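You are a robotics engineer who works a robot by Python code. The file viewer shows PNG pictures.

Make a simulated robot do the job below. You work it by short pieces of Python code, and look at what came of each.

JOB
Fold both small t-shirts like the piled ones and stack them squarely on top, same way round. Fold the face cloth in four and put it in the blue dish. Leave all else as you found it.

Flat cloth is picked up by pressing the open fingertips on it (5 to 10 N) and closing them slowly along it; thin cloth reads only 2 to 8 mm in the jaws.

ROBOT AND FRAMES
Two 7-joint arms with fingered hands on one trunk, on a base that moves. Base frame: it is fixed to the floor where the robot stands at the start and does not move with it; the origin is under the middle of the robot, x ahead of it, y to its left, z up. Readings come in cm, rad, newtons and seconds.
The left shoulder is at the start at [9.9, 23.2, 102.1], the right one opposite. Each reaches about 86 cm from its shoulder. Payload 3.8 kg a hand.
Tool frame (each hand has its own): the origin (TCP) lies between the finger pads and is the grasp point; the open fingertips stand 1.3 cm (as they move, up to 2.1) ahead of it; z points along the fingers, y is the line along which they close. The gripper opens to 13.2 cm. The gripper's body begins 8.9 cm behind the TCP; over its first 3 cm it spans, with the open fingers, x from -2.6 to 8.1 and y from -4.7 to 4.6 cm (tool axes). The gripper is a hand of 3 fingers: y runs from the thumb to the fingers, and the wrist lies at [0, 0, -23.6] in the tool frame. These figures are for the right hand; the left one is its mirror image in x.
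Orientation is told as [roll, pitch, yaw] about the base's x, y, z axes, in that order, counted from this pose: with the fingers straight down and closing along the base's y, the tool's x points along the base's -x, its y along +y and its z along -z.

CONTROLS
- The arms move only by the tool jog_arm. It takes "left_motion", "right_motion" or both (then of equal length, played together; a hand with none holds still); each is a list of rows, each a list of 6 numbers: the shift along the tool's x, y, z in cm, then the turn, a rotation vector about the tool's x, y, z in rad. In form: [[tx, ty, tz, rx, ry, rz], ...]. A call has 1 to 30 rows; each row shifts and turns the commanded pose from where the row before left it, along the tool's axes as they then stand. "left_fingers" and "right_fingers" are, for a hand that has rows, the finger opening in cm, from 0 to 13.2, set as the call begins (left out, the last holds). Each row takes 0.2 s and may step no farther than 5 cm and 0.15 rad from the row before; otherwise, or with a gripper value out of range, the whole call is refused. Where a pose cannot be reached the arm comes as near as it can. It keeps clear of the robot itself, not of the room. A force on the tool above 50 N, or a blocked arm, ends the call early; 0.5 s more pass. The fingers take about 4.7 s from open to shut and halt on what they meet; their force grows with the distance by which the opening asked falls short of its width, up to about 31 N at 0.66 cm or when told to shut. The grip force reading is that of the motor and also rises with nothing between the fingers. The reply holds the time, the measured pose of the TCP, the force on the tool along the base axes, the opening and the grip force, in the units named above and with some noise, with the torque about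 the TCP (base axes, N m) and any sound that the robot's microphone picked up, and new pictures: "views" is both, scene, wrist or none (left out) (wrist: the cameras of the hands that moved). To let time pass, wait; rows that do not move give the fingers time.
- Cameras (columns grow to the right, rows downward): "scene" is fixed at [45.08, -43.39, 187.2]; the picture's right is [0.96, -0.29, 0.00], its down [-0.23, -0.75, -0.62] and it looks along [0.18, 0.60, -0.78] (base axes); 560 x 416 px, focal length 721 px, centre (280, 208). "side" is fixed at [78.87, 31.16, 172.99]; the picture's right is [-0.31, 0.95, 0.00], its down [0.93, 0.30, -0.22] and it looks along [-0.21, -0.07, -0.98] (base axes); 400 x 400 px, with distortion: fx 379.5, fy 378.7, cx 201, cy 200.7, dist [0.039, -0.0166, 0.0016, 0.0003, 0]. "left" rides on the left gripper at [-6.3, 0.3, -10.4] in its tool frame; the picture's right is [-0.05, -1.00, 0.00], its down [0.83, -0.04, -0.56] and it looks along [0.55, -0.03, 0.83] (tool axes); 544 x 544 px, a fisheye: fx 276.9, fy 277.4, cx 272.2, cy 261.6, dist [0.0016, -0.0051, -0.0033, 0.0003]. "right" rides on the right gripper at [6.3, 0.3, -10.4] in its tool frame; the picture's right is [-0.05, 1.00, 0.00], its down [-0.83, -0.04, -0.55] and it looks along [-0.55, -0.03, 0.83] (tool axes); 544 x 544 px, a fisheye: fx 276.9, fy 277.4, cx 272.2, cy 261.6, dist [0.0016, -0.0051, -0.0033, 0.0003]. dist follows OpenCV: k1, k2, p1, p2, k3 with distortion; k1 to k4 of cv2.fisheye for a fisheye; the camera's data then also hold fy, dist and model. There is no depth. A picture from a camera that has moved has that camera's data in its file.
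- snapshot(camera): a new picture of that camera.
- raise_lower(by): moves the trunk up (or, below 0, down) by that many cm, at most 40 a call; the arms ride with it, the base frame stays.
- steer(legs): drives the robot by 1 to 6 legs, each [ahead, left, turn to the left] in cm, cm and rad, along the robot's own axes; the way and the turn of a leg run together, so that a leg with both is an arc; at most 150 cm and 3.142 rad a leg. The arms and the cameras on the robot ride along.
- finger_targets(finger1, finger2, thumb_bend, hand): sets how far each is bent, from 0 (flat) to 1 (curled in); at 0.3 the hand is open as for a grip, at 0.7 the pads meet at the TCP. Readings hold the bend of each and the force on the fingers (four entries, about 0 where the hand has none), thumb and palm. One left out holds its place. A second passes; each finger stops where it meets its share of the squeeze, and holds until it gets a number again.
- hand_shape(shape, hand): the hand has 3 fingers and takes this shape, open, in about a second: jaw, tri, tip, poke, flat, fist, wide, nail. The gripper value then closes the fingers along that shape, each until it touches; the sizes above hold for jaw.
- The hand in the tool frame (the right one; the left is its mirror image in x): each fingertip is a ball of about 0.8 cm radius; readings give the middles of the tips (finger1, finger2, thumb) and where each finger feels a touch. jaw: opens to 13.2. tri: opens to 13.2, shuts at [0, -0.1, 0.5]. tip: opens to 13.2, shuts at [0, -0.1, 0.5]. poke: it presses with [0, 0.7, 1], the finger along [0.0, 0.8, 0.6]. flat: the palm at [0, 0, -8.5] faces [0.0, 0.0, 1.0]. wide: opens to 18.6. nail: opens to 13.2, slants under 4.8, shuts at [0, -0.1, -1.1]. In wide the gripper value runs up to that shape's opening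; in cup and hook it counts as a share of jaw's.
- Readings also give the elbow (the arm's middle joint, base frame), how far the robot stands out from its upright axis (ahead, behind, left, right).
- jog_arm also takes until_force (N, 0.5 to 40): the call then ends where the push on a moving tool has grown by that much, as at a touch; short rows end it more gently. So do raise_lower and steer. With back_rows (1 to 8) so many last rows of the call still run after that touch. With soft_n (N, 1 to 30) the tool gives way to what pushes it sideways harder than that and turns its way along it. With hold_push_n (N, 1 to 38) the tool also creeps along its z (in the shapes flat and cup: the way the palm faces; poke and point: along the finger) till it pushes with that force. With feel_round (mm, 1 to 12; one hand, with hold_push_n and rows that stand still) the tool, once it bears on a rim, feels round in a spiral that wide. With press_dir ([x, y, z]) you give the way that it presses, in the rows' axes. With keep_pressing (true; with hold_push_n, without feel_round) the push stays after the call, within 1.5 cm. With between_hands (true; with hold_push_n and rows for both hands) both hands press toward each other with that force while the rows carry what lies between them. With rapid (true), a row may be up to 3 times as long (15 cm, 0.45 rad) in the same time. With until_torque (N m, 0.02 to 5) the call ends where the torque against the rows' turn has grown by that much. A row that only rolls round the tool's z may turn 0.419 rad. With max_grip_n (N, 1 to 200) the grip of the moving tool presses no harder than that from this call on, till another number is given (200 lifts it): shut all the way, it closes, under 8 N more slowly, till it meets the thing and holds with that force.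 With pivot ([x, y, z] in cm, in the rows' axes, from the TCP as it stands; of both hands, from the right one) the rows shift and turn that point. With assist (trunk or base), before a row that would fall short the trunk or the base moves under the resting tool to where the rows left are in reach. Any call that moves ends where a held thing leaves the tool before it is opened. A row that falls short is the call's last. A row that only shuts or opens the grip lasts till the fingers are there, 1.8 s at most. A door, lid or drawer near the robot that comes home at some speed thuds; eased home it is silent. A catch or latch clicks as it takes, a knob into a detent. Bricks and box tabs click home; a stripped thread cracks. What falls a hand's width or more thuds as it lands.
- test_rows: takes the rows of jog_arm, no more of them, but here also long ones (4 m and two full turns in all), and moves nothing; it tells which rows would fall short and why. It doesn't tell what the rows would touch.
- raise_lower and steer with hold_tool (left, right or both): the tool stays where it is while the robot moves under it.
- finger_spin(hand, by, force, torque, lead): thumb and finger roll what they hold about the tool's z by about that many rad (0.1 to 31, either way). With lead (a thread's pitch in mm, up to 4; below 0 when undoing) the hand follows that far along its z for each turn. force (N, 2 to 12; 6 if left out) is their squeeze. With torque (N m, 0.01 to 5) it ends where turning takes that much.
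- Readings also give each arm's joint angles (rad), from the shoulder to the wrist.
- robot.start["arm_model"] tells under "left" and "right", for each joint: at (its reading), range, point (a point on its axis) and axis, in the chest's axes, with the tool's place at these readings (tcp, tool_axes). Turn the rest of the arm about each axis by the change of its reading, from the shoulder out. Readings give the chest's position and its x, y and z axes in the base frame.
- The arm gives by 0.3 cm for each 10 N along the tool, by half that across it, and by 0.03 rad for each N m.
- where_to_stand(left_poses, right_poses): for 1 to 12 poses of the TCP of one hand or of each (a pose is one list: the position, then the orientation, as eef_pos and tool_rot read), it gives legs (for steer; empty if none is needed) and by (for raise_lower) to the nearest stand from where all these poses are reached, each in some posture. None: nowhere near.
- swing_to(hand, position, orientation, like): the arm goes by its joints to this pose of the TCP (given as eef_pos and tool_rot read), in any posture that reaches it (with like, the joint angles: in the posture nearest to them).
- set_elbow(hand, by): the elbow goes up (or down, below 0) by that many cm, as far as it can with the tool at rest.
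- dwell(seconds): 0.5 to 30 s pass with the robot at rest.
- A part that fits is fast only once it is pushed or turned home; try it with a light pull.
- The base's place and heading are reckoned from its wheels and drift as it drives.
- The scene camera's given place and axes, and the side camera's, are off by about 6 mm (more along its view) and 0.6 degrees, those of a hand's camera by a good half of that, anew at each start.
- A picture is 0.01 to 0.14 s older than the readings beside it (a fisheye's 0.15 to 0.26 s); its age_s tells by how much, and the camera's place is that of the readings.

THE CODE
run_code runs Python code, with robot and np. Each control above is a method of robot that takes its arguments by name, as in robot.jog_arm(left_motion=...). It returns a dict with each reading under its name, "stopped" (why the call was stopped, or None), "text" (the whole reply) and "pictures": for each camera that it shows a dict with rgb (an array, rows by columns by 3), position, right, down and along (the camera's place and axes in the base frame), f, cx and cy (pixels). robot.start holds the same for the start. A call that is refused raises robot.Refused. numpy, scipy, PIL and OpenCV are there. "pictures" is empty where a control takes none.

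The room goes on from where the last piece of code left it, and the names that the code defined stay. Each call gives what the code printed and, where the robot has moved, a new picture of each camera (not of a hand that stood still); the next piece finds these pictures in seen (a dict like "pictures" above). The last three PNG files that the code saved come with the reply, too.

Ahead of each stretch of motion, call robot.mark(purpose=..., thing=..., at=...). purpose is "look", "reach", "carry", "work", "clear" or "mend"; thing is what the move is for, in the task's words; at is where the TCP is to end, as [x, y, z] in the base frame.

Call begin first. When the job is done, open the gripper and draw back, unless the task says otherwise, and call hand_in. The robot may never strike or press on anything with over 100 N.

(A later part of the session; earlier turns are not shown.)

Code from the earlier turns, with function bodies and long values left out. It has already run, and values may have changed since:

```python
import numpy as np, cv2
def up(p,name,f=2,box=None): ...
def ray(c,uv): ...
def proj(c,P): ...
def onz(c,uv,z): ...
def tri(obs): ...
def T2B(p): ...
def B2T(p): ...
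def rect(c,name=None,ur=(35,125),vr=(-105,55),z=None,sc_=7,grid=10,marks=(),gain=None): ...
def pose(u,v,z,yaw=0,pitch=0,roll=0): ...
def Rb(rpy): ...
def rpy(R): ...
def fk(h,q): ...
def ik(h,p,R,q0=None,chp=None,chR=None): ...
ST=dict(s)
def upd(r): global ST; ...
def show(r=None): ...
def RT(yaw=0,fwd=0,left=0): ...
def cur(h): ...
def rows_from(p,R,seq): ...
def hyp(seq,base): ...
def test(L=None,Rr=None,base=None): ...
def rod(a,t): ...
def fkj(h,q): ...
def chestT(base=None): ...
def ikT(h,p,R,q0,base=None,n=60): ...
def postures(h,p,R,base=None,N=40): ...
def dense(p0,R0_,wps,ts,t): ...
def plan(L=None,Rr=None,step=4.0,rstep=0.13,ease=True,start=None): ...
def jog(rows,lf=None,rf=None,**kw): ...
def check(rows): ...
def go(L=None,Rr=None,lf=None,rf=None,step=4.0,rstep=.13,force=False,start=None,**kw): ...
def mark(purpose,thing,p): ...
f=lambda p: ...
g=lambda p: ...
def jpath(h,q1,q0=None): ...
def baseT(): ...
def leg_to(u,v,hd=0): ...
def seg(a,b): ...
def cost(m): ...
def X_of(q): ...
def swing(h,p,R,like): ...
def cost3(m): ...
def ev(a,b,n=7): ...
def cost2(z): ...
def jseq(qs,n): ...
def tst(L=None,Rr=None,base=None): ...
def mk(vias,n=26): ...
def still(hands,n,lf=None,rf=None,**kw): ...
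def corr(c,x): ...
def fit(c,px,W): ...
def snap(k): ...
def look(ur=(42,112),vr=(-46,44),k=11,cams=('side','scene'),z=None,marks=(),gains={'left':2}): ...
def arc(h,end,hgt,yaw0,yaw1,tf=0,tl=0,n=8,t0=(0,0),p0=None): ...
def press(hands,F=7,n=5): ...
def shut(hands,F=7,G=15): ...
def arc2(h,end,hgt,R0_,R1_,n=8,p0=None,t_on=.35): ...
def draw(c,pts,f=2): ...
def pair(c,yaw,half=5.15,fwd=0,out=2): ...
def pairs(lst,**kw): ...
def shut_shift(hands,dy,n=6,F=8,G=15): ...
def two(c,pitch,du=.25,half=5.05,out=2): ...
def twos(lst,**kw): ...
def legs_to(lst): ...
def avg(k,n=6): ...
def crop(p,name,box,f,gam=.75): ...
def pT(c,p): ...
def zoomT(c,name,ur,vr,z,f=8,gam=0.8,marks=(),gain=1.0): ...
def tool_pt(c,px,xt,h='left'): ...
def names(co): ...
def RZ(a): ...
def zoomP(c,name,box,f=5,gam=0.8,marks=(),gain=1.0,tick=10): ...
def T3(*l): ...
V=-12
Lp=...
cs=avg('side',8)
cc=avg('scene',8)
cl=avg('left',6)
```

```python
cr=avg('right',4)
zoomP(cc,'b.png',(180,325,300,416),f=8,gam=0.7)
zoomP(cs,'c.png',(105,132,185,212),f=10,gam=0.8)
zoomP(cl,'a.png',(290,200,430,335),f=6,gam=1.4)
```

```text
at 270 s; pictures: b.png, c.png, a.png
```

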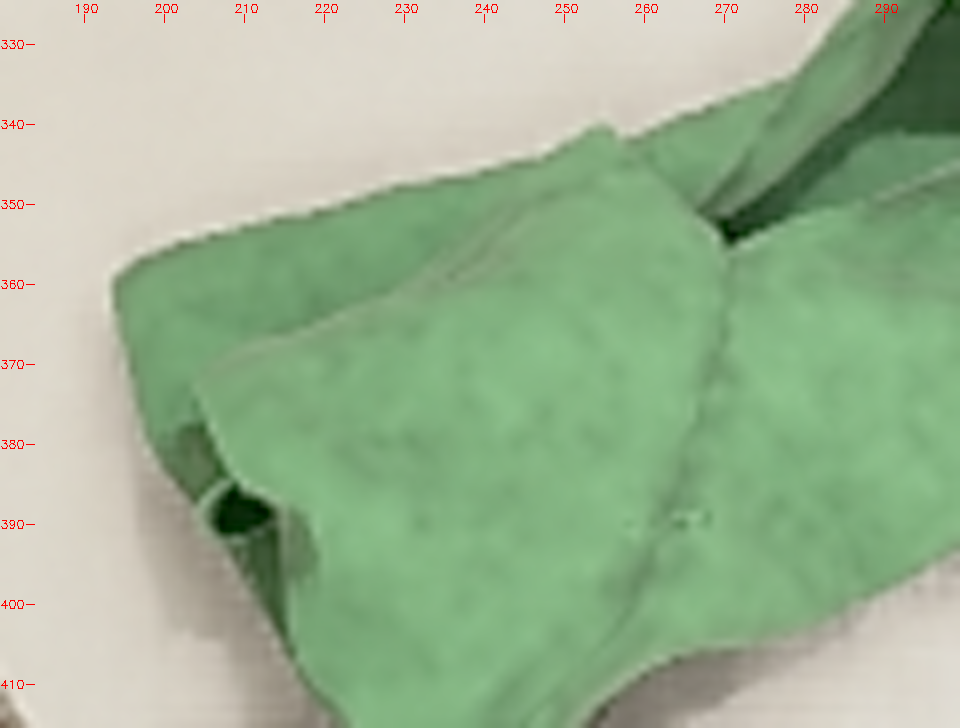

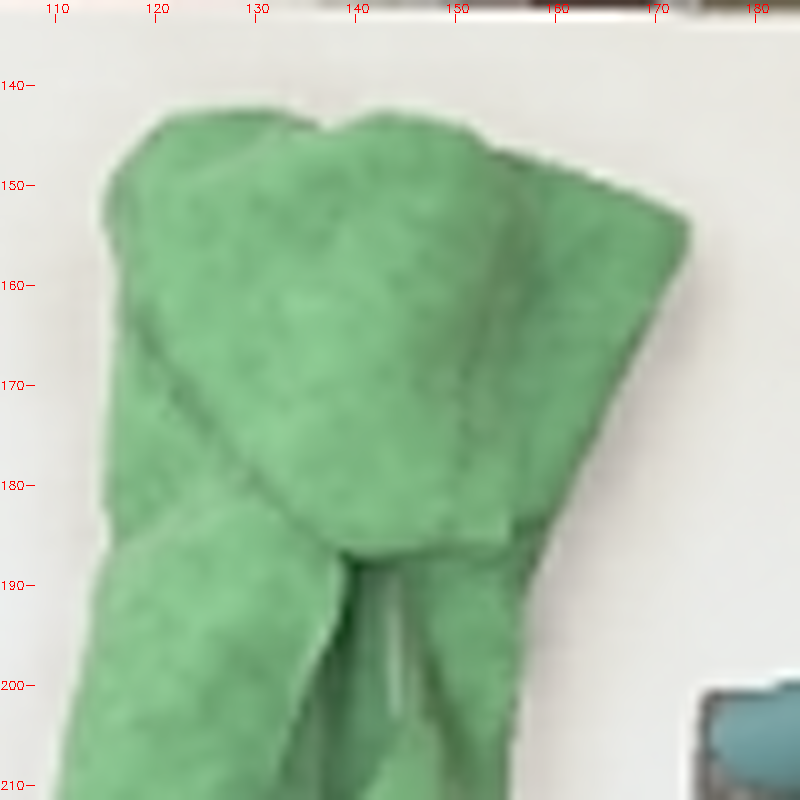

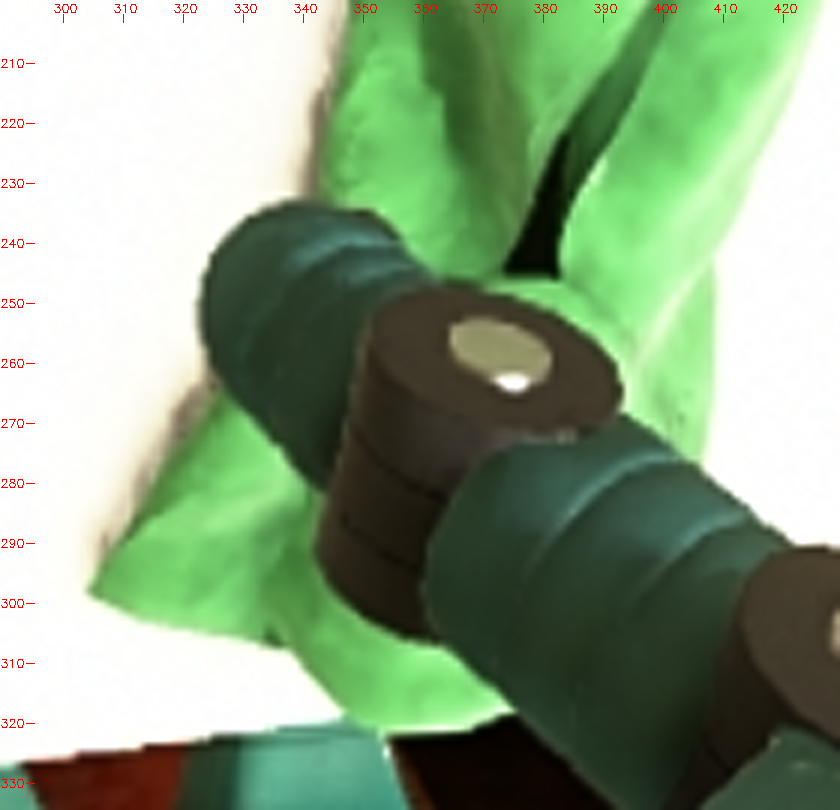

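```python
Rg=RT(180,0,-58)
Lp=[(np.array([72,7,94.]),RT(80,0,-25)),(np.array([75,3,89.]),RT(150,0,-50)),(np.array([75.6,-3.5,84.6]),Rg)]
r=tst(L=Lp+[(np.array([75.6,-11.1,83.7]),Rg),(np.array([84,3,88]),RT(100,15,-20))]); print(r)
if 'every row' in str(r):
    mark('reach','green t-shirt',(75.6,-11.1,83.7))
    go(L=Lp,lf=4.0,views='wrist'); show()
    cl=avg('left',3); zoomP(cl,'a.png',(150,100,430,400),f=3,gam=1.3,tick=20)
```

```text
['every row is in reach']
t 275.5 stopped None base [ 11.91 -13.88   0.  ] chest [ 17.37 -13.88 100.67]
  left [75.49 -3.51 84.57] [ 1.01  0.   -3.14] F [-1.13  0.76 -0.3 ] w 3.89 g 0.1 q [ 1.91  1.15 -1.4   1.23 -0.47  1.06  1.72] elb [ 48.43  28.36 101.31]
  right [ 60.21 -40.23  96.93] [-0.01  0.    1.84] F [-0.01  0.32 -0.4 ] w 9.87 g 0.0 q [ 2.48  1.5  -1.48  1.83  2.   -1.75 -2.51] elb [ 39.85 -61.27 113.9 ]
at 275 s; pictures: scene, left, side, a.png
```

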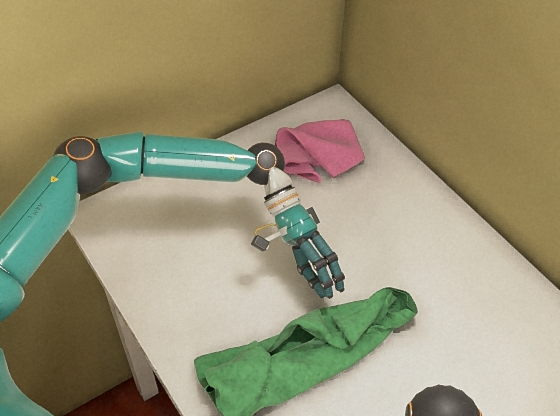

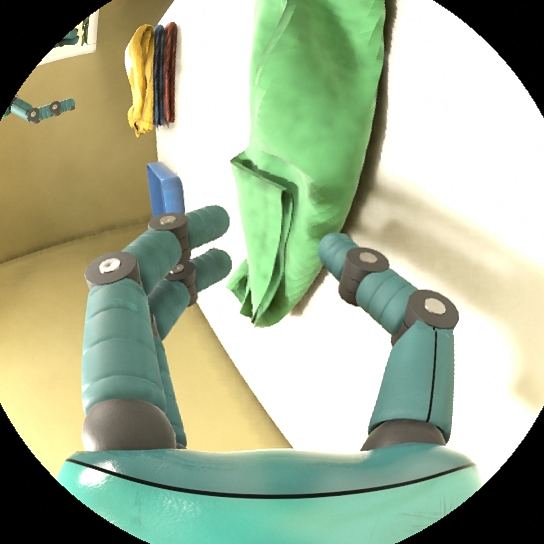

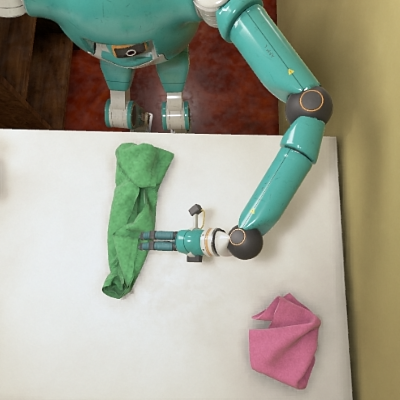

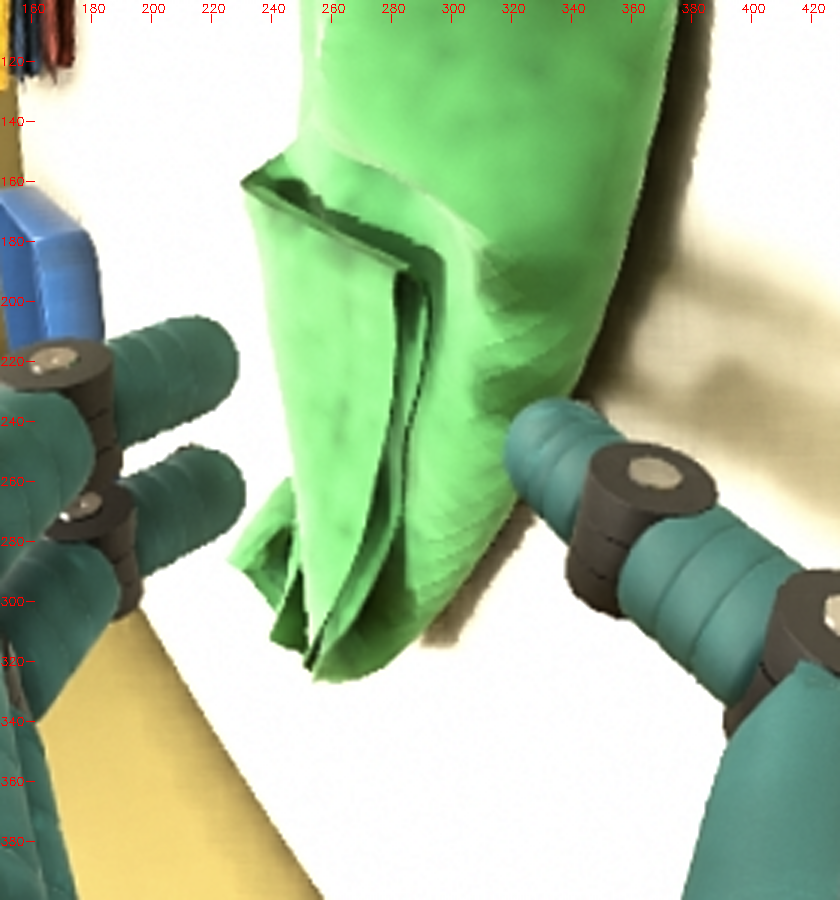

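```python
def onv(c,px,v):
    o=B2T(np.array(c['position'],float)); d=B2T(np.asarray(ray(c,px)).reshape(-1)); return o+d*(v-o[1])/d[1]
def onu(c,px,u):
    o=B2T(np.array(c['position'],float)); d=B2T(np.asarray(ray(c,px)).reshape(-1)); return o+d*(u-o[0])/d[0]
print(T3((cl,(283,189)),(cs,(138,238.5))),T3((cl,(230,160)),(cs,(112.5,234.5))))
for px in [(281,195),(281,215),(279,235),(275,255),(292,205),(291,220),(286,245),(298,200),(300,215),(315,215)]:
    print(px,onv(cl,px,-8.0).round(1),onv(cl,px,-6.5).round(1))
```

```text
(array([73.9, -7.7, 81.5]), [[-2.7, -6.8], [0.8, 1.6]]) (array([ 73.3, -13.8,  82.2]), [[-2.2, -6.6], [0.7, 2.1]])
(281, 195) [74.9 -8.  81.2] [74.2 -6.5 82.3]
(281, 215) [76.2 -8.  81.1] [75.4 -6.5 82.2]
(279, 235) [77.6 -8.  81.2] [76.7 -6.5 82.2]
(275, 255) [79.1 -8.  81.4] [78.  -6.5 82.4]
(292, 205) [75.7 -8.  80.3] [74.9 -6.5 81.5]
(291, 220) [76.7 -8.  80.3] [75.9 -6.5 81.5]
(286, 245) [78.6 -8.  80.5] [77.5 -6.5 81.7]
(298, 200) [75.4 -8.  79.9] [74.7 -6.5 81.1]
(300, 215) [76.5 -8.  79.6] [75.7 -6.5 80.8]
(315, 215) [76.8 -8.  78.3] [75.9 -6.5 79.7]
at 275 s; pictures: none, as the robot has not moved
```

```python
go(L=[(np.array([76.4,-7.0,83.45]),Rg),(np.array([76.4,-11.3,83.35]),Rg)],step=1.6,views='wrist'); show()
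cl=avg('left',3); zoomP(cl,'a.png',(170,90,430,380),f=3,gam=1.3,tick=20)
```

```text
t 277.2 stopped None base [ 11.92 -13.89   0.  ] chest [ 17.38 -13.88 100.67]
  left [ 76.41 -11.27  83.38] [ 1.02 -0.01 -3.14] F [-1.21  1.2  -0.8 ] w 3.89 g 0.1 q [ 1.94  0.98 -1.41  1.19 -0.51  0.95  1.79] elb [ 51.05  23.94 100.29]
  right [ 60.21 -40.23  96.93] [-0.01  0.    1.84] F [-0.16  0.15 -0.5 ] w 9.87 g 0.0 q [ 2.48  1.5  -1.48  1.83  2.   -1.75 -2.51] elb [ 39.85 -61.27 113.9 ]
at 277 s; pictures: scene, left, side, a.png
```

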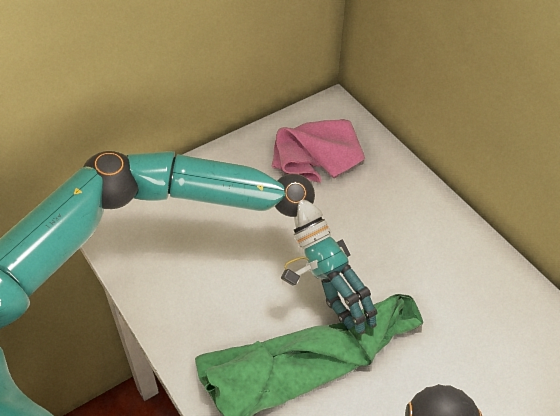

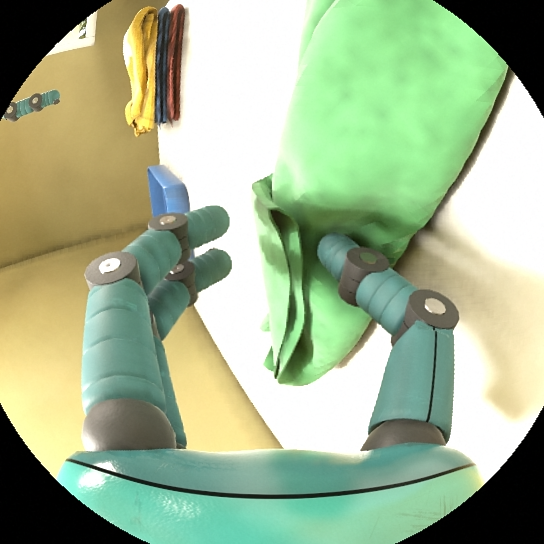

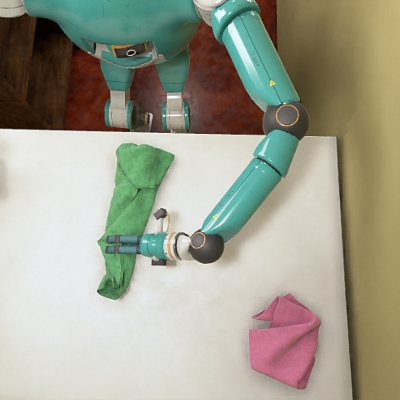

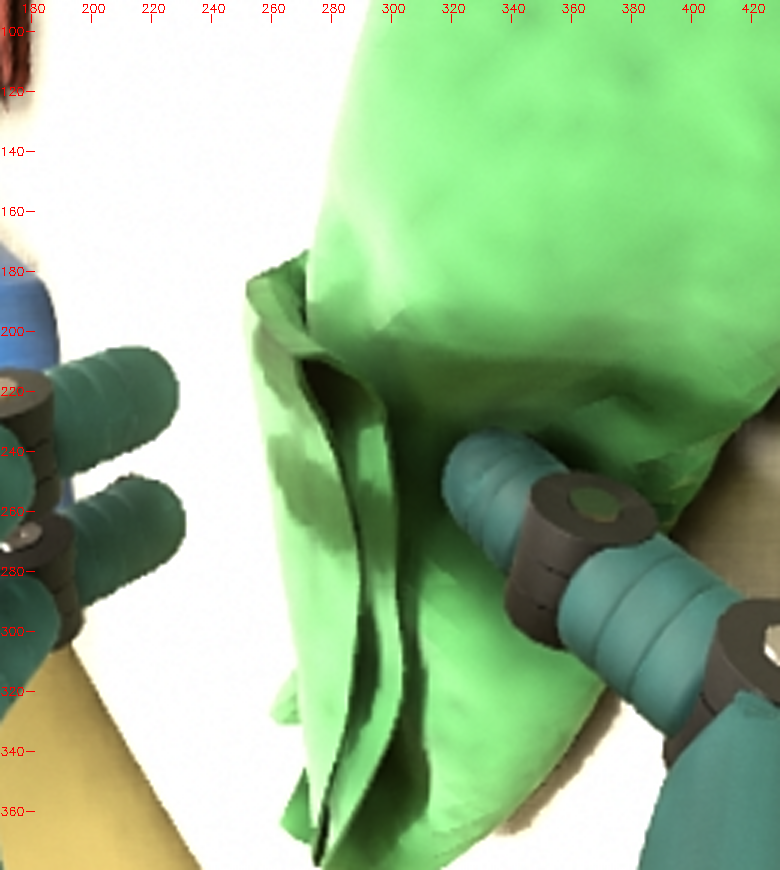

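```python
cs=avg('side',6); cc=avg('scene',6)
p,R=cur('left'); tips=[p+R@np.array(t) for t in ST['left_fingertips']]; print(np.round(tips,1))
zoomP(cc,'b.png',(300,280,430,385),f=7,gam=0.7,marks=tips)
zoomP(cs,'c.png',(88,205,165,305),f=9,gam=0.7,marks=tips)
for px in [(268,208),(282,240),(297,225),(301,255),(252,185)]:
    print(px,[onv(cl,px,v).round(1).tolist() for v in (-11,-12,-13,-14)])
```

```text
[[ 75.2 -13.3  85.4]
 [ 77.6 -13.3  85.4]
 [ 76.3 -10.1  80.8]]
(268, 208) [[74.1, -11.0, 84.0], [74.6, -12.0, 83.4], [75.1, -13.0, 82.7], [75.6, -14.0, 82.1]]
(282, 240) [[75.7, -11.0, 83.2], [76.4, -12.0, 82.5], [77.0, -13.0, 81.8], [77.7, -14.0, 81.1]]
(297, 225) [[75.1, -11.0, 82.5], [75.8, -12.0, 81.7], [76.4, -13.0, 80.9], [77.0, -14.0, 80.1]]
(301, 255) [[76.8, -11.0, 82.1], [77.6, -12.0, 81.2], [78.4, -13.0, 80.4], [79.2, -14.0, 79.5]]
(252, 185) [[73.1, -11.0, 84.7], [73.5, -12.0, 84.2], [73.8, -13.0, 83.6], [74.2, -14.0, 83.1]]
at 277 s; pictures: b.png, c.png
```

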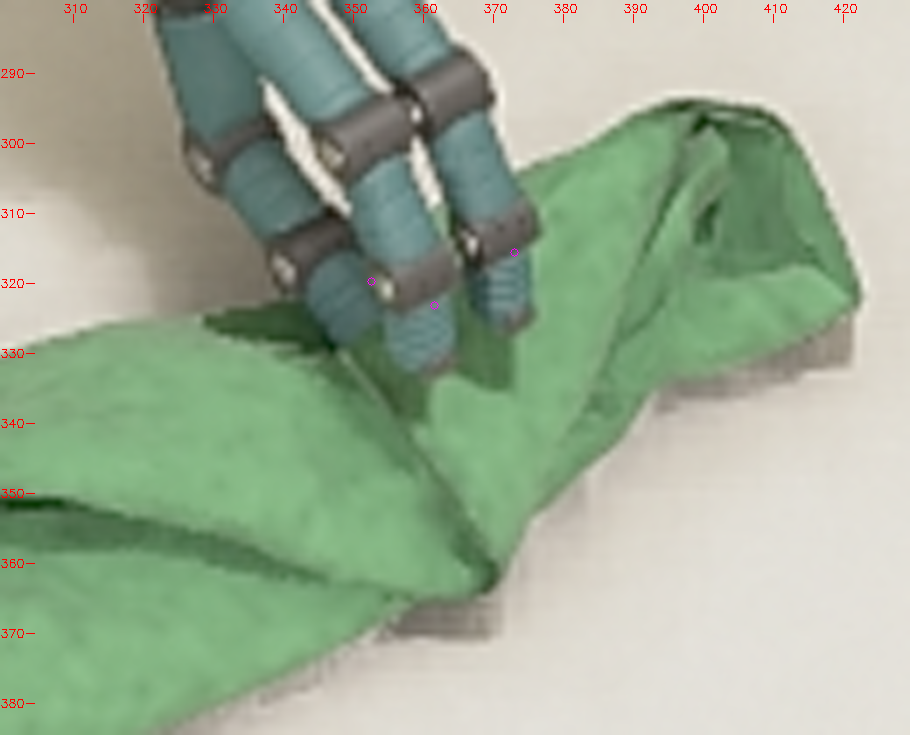

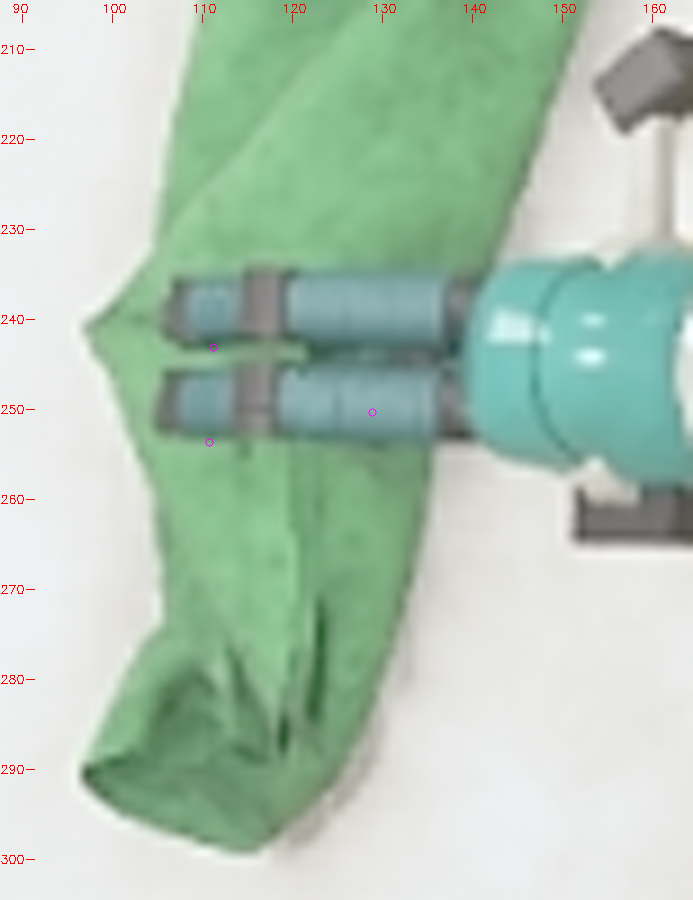

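```python
go(L=[(np.array([76.6,-13.9,83.4]),Rg)],step=0.55,lf=0,max_grip_n=18)
show()
if ST['left_gripper_width']>0.8: still(['left'],2,lf=0); show()
cl=avg('left',3); zoomP(cl,'a.png',(170,90,430,380),f=3,gam=1.3,tick=20)
```

```text
t 278.7 stopped None base [ 11.91 -13.87   0.  ] chest [ 17.37 -13.87 100.67]
  left [ 76.59 -13.91  83.41] [ 1.01  0.   -3.14] F [-1.73  0.83 -0.6 ] w 0.0 g 0.1 q [ 1.96  0.93 -1.42  1.18 -0.53  0.92  1.82] elb [ 51.89  22.19 100.39]
  right [ 60.21 -40.23  96.93] [-0.01  0.    1.84] F [-0.11  0.34 -0.5 ] w 9.87 g 0.1 q [ 2.48  1.5  -1.48  1.83  2.   -1.75 -2.51] elb [ 39.85 -61.27 113.9 ]
at 279 s; pictures: scene, left, side, a.png
```

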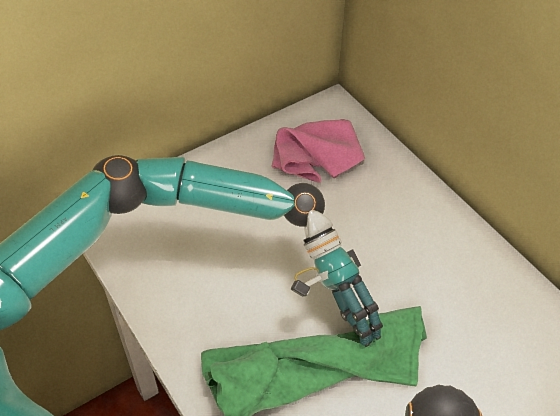

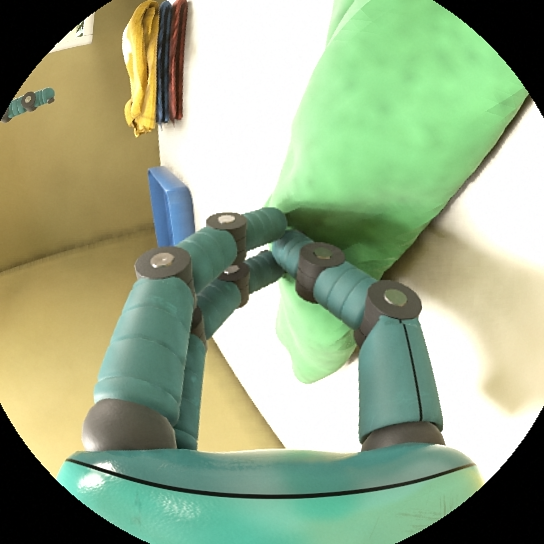

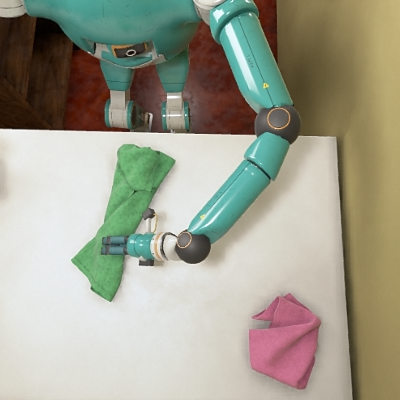

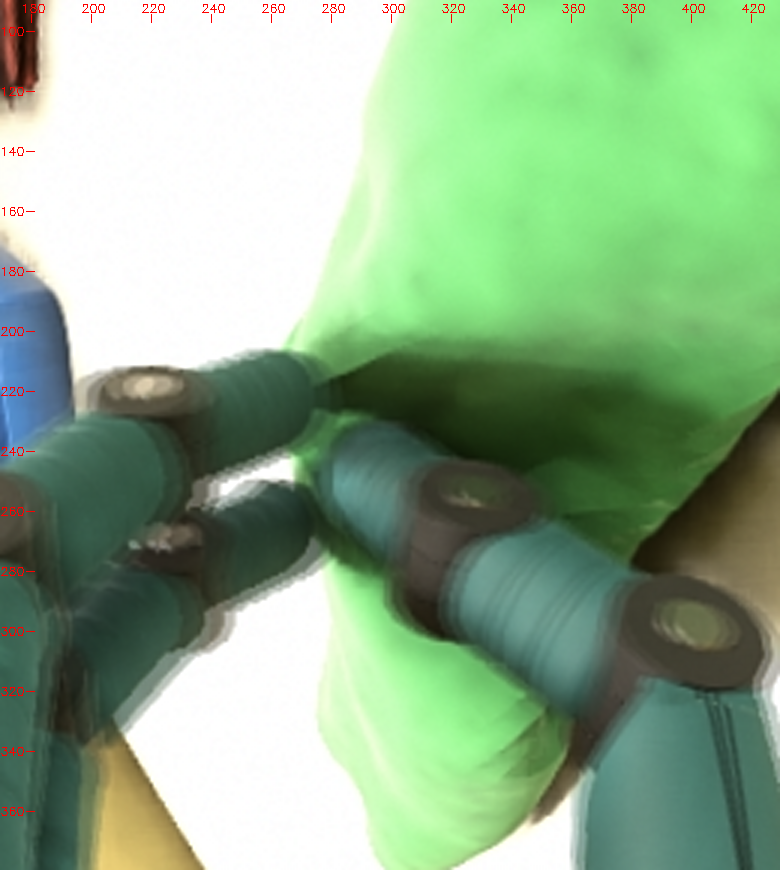

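```python
cs=avg('side',8); cc=avg('scene',8); cr=avg('right',4)
zoomP(cc,'b.png',(260,290,440,410),f=6,gam=0.7)
rect(cs,'a.png',(42,95),(-30,5),79.5,18,5)
rect(cr,'c.png',(42,95),(-30,5),79.5,18,5)
```

```text
at 279 s; pictures: b.png, a.png, c.png
```

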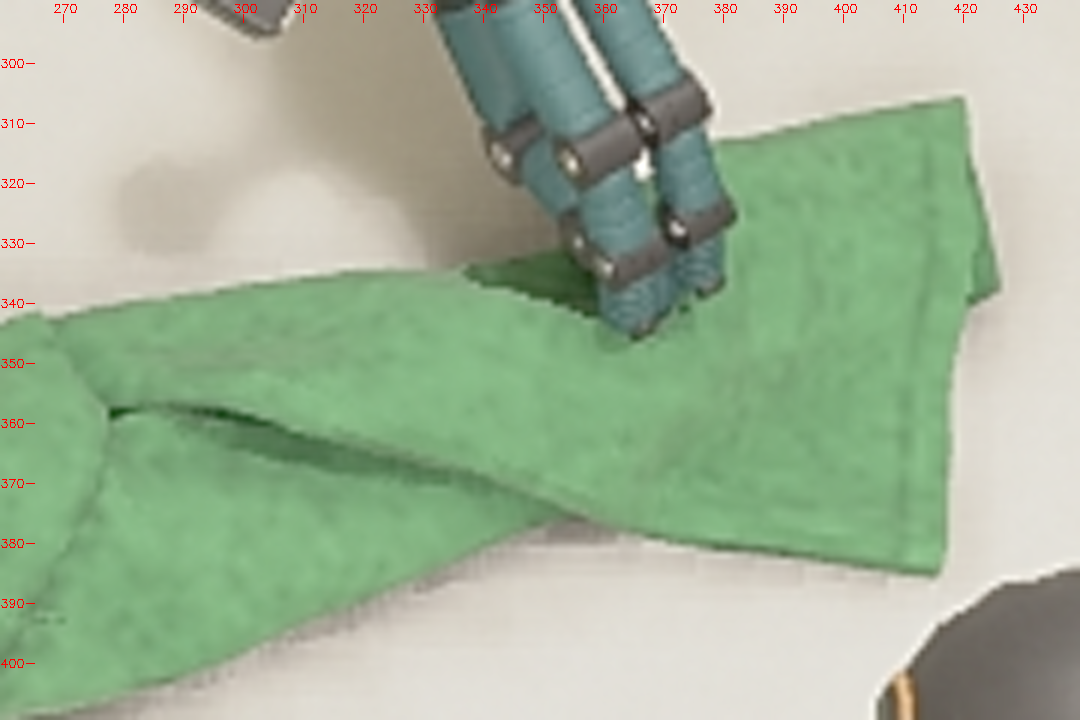

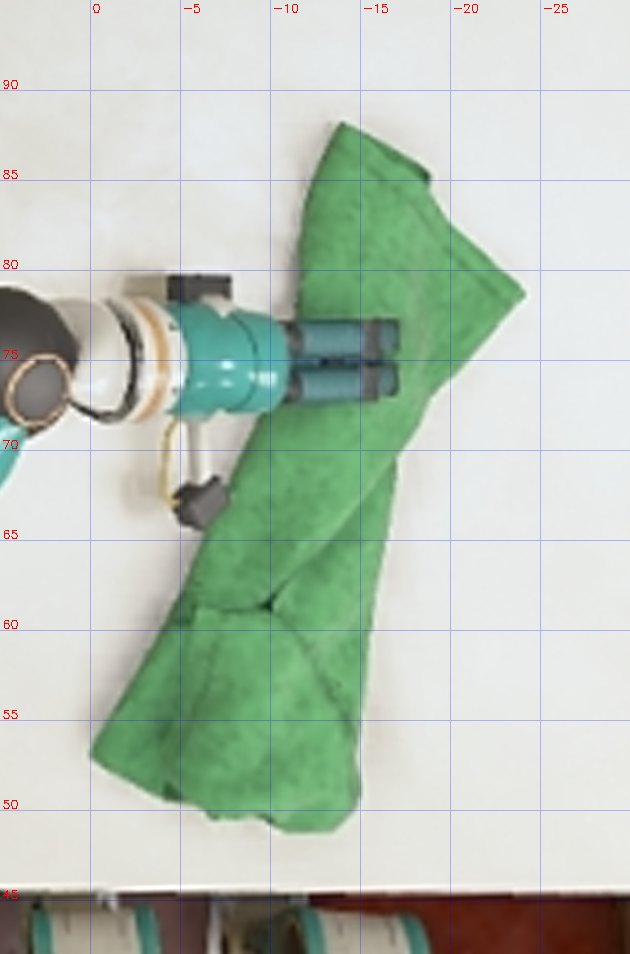

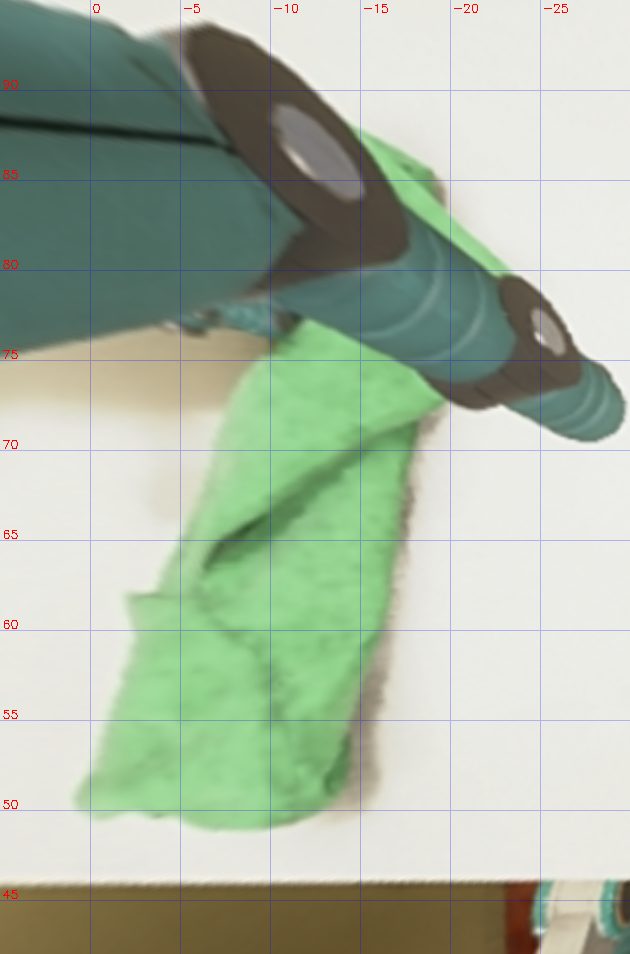

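```python
Lp=[(np.array([76.0,-11.5,87.5]),RT(170,0,-50)),(np.array([74.5,-13.5,91.]),RT(110,0,-22)),(np.array([73.4,-17.3,88.]),RT(47,0,0))]
print(tst(L=Lp))
B1=(18,-17,0)
print(tst(L=[(np.array([79.4,-20.3,88.]),RT(47)),(np.array([79.4,-20.3,80.]),RT(47)),(np.array([79,-16,90.]),RT(10)),(np.array([81,-7,92.]),RT(-40)),(np.array([85,3,84.]),RT(-85))],base=B1))
mark('mend','green t-shirt',(79.4,-20.3,80))
go(L=Lp,lf=3.5); 
upd(robot.steer(legs=legs_to([B1]))); show()
cl=avg('left',4); cs=avg('side',4)
rect(cl,'a.png',(65,95),(-32,-5),79,24,5)
rect(cs,'b.png',(65,95),(-32,-5),79,24,5)
```

```text
['every row is in reach']
['left hand would fall short: row 1 (row 1: the arm is stretched; short by 2.9 cm and 1.134 rad; another posture of the arm reaches the last pose; with assist the robot looks for a place from ']
t 285.2 stopped None base [ 18.07 -16.92  -0.  ] chest [ 23.53 -16.92 100.78]
  left [ 79.61 -20.5   87.9 ] [ 0.   -0.    0.83] F [ 0.03 -0.95 -0.4 ] w 3.5 g 0.0 q [ 2.4   0.46 -1.56  0.87 -1.23  1.59  0.17] elb [ 59.08   1.24 110.  ]
  right [ 66.3  -43.33  96.87] [-0.01  0.    1.84] F [ 0.12  0.07 -0.6 ] w 9.87 g 0.1 q [ 2.48  1.5  -1.48  1.83  1.99 -1.75 -2.51] elb [ 45.93 -64.32 114.03]
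at 285 s; pictures: scene, right, left, side, a.png, b.png
```

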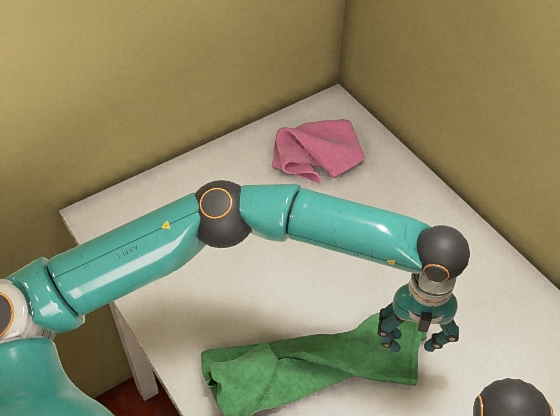

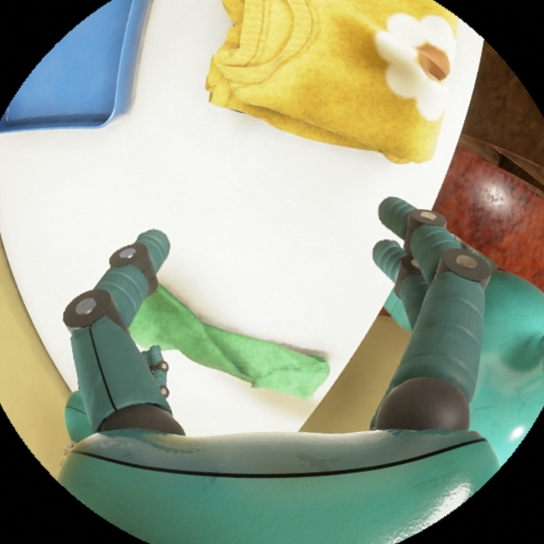

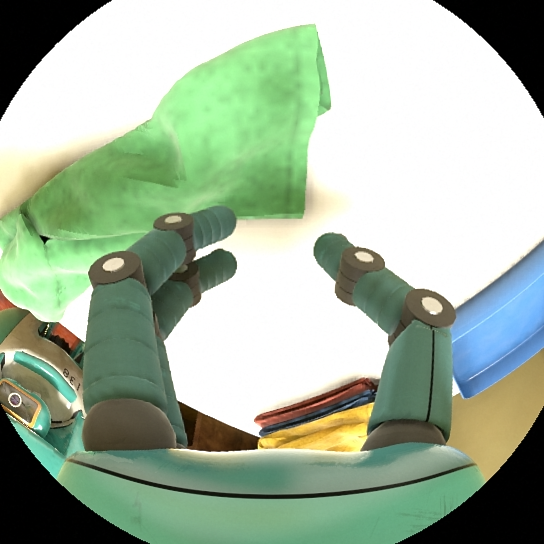

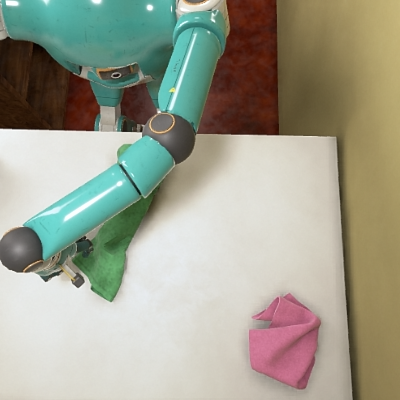

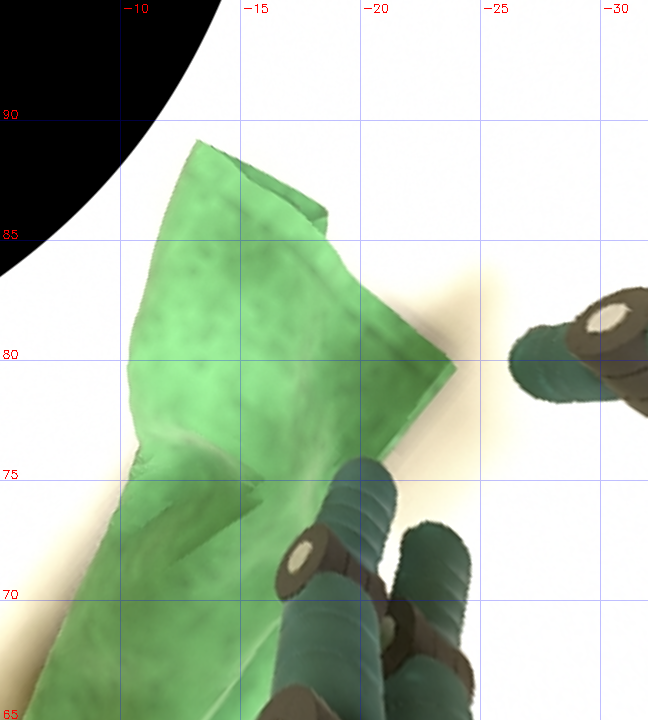

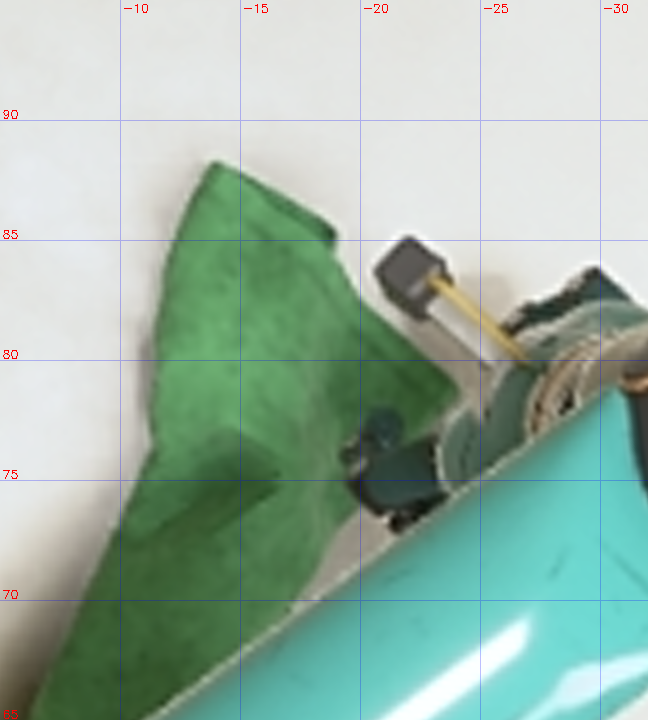

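```python
mark('reach','green t-shirt',(79.7,-20.9,80))
go(L=[(np.array([79.7,-20.9,82.5]),RT(50)),(np.array([79.7,-20.9,80.3]),RT(50))],step=2.5)
press(['left'],7,4); show()
shut(['left'],7,15); show()
cl=avg('left',2); zoomP(cl,'a.png',(150,100,430,380),f=3,gam=1.3,tick=20)
```

```text
t 288.1 stopped None base [ 17.99 -16.9   -0.  ] chest [ 23.45 -16.9  100.79]
  left [ 79.56 -20.83  79.77] [ 0.   -0.    0.87] F [-0.23 -0.77  7.  ] w 3.54 g 0.1 q [ 2.28  0.43 -1.6   0.92 -1.28  1.46  0.24] elb [ 59.95   1.39 105.91]
  right [ 66.26 -43.32  96.93] [-0.01  0.    1.84] F [-0.07  0.12 -0.6 ] w 9.87 g 0.1 q [ 2.48  1.5  -1.48  1.83  1.99 -1.75 -2.51] elb [ 45.93 -64.32 114.03]
left tips [[-1.23, 0.88, 0.53], [1.25, 0.96, 0.55], [-0.01, -0.62, 0.51]] 0.0 14.5
t 290.5 stopped None base [ 17.99 -16.9   -0.  ] chest [ 23.45 -16.9  100.78]
  left [ 79.53 -20.85  79.87] [ 0.   -0.    0.87] F [-0.53 -0.36  6.  ] w 0.0 g 14.5 q [ 2.28  0.44 -1.6   0.93 -1.28  1.46  0.25] elb [ 59.96   1.5  105.99]
  right [ 66.26 -43.32  96.94] [-0.01  0.    1.84] F [ 0.12  0.07 -0.5 ] w 9.87 g 0.0 q [ 2.48  1.5  -1.48  1.83  1.99 -1.75 -2.51] elb [ 45.93 -64.32 114.03]
at 291 s; pictures: scene, left, side, a.png
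```

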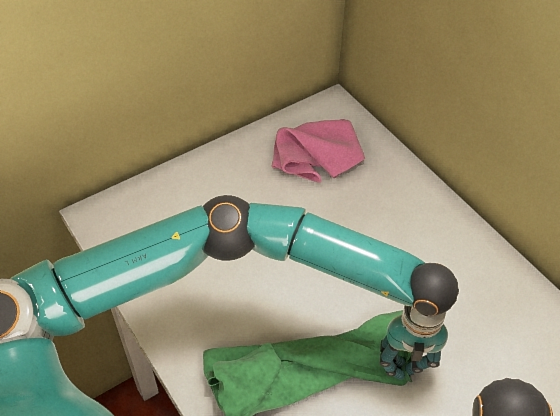

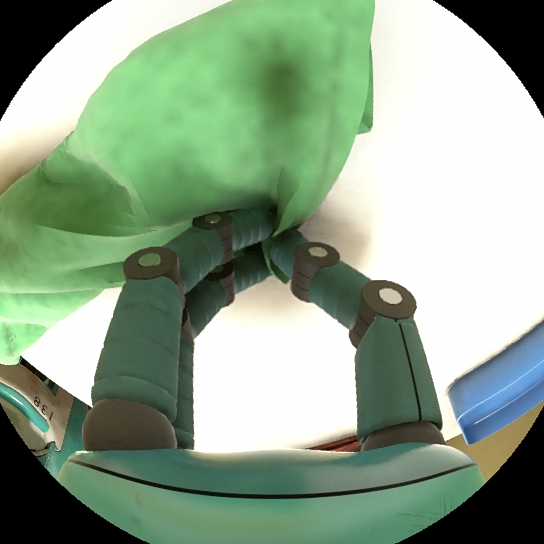

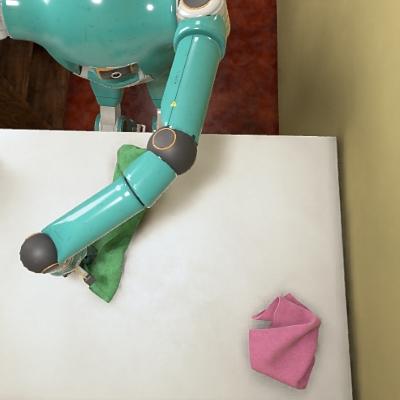

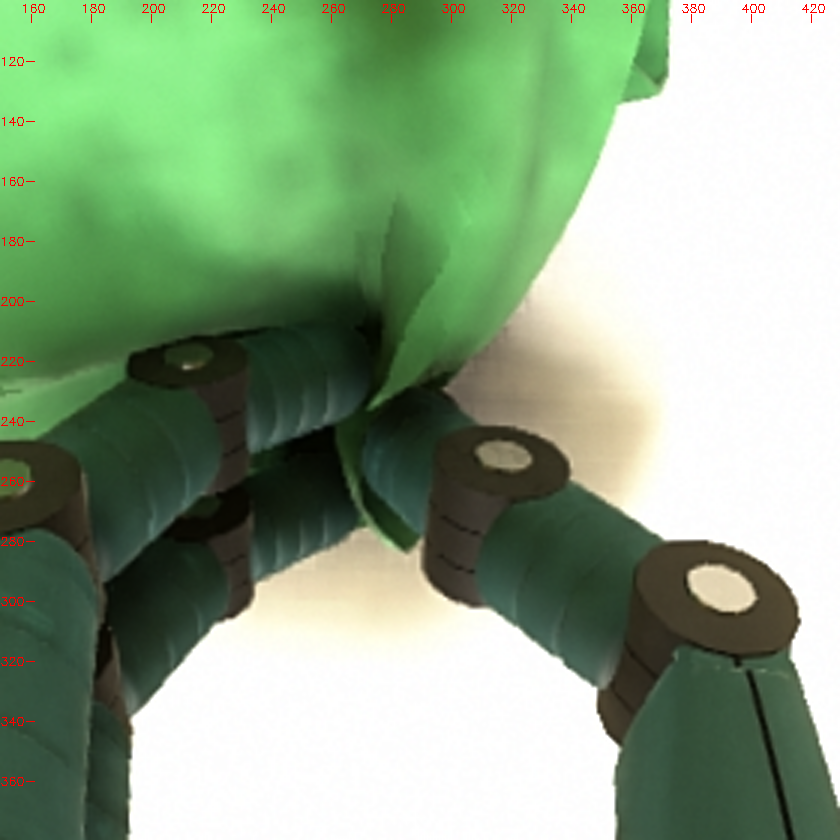

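```python
mark('work','green t-shirt',(84,6,85))
Lp=[(np.array([79.6,-19.5,85.]),RT(42)),(np.array([80,-13,90.5]),RT(5)),(np.array([81.5,-4,90.5]),RT(-42)),(np.array([84,6,85.]),RT(-85))]
r=tst(L=Lp); print(r)
go(L=Lp,step=3,rstep=0.14,views='both'); show()
cs=avg('side',6); cc=avg('scene',6)
zoomP(cc,'b.png',(230,230,450,410),f=5,gam=0.7)
rect(cs,'a.png',(42,95),(-28,15),79.5,17,5)
```

```text
['every row is in reach']
t 294.9 stopped None base [ 18.04 -16.89  -0.  ] chest [ 23.5  -16.89 100.74]
  left [84.    6.1  84.54] [-0.   -0.01 -1.48] F [ 0.52 -1.41 -0.2 ] w 0.0 g 15.2 q [ 2.15  1.   -1.42  1.09 -1.4   1.61 -2.48] elb [ 57.37  19.63 106.51]
  right [ 66.3  -43.3   96.92] [-0.01  0.    1.84] F [ 0.06  0.19 -0.5 ] w 9.87 g 0.1 q [ 2.48  1.5  -1.48  1.83  1.99 -1.75 -2.51] elb [ 45.93 -64.32 114.03]
at 295 s; pictures: scene, left, side, b.png, a.png
```

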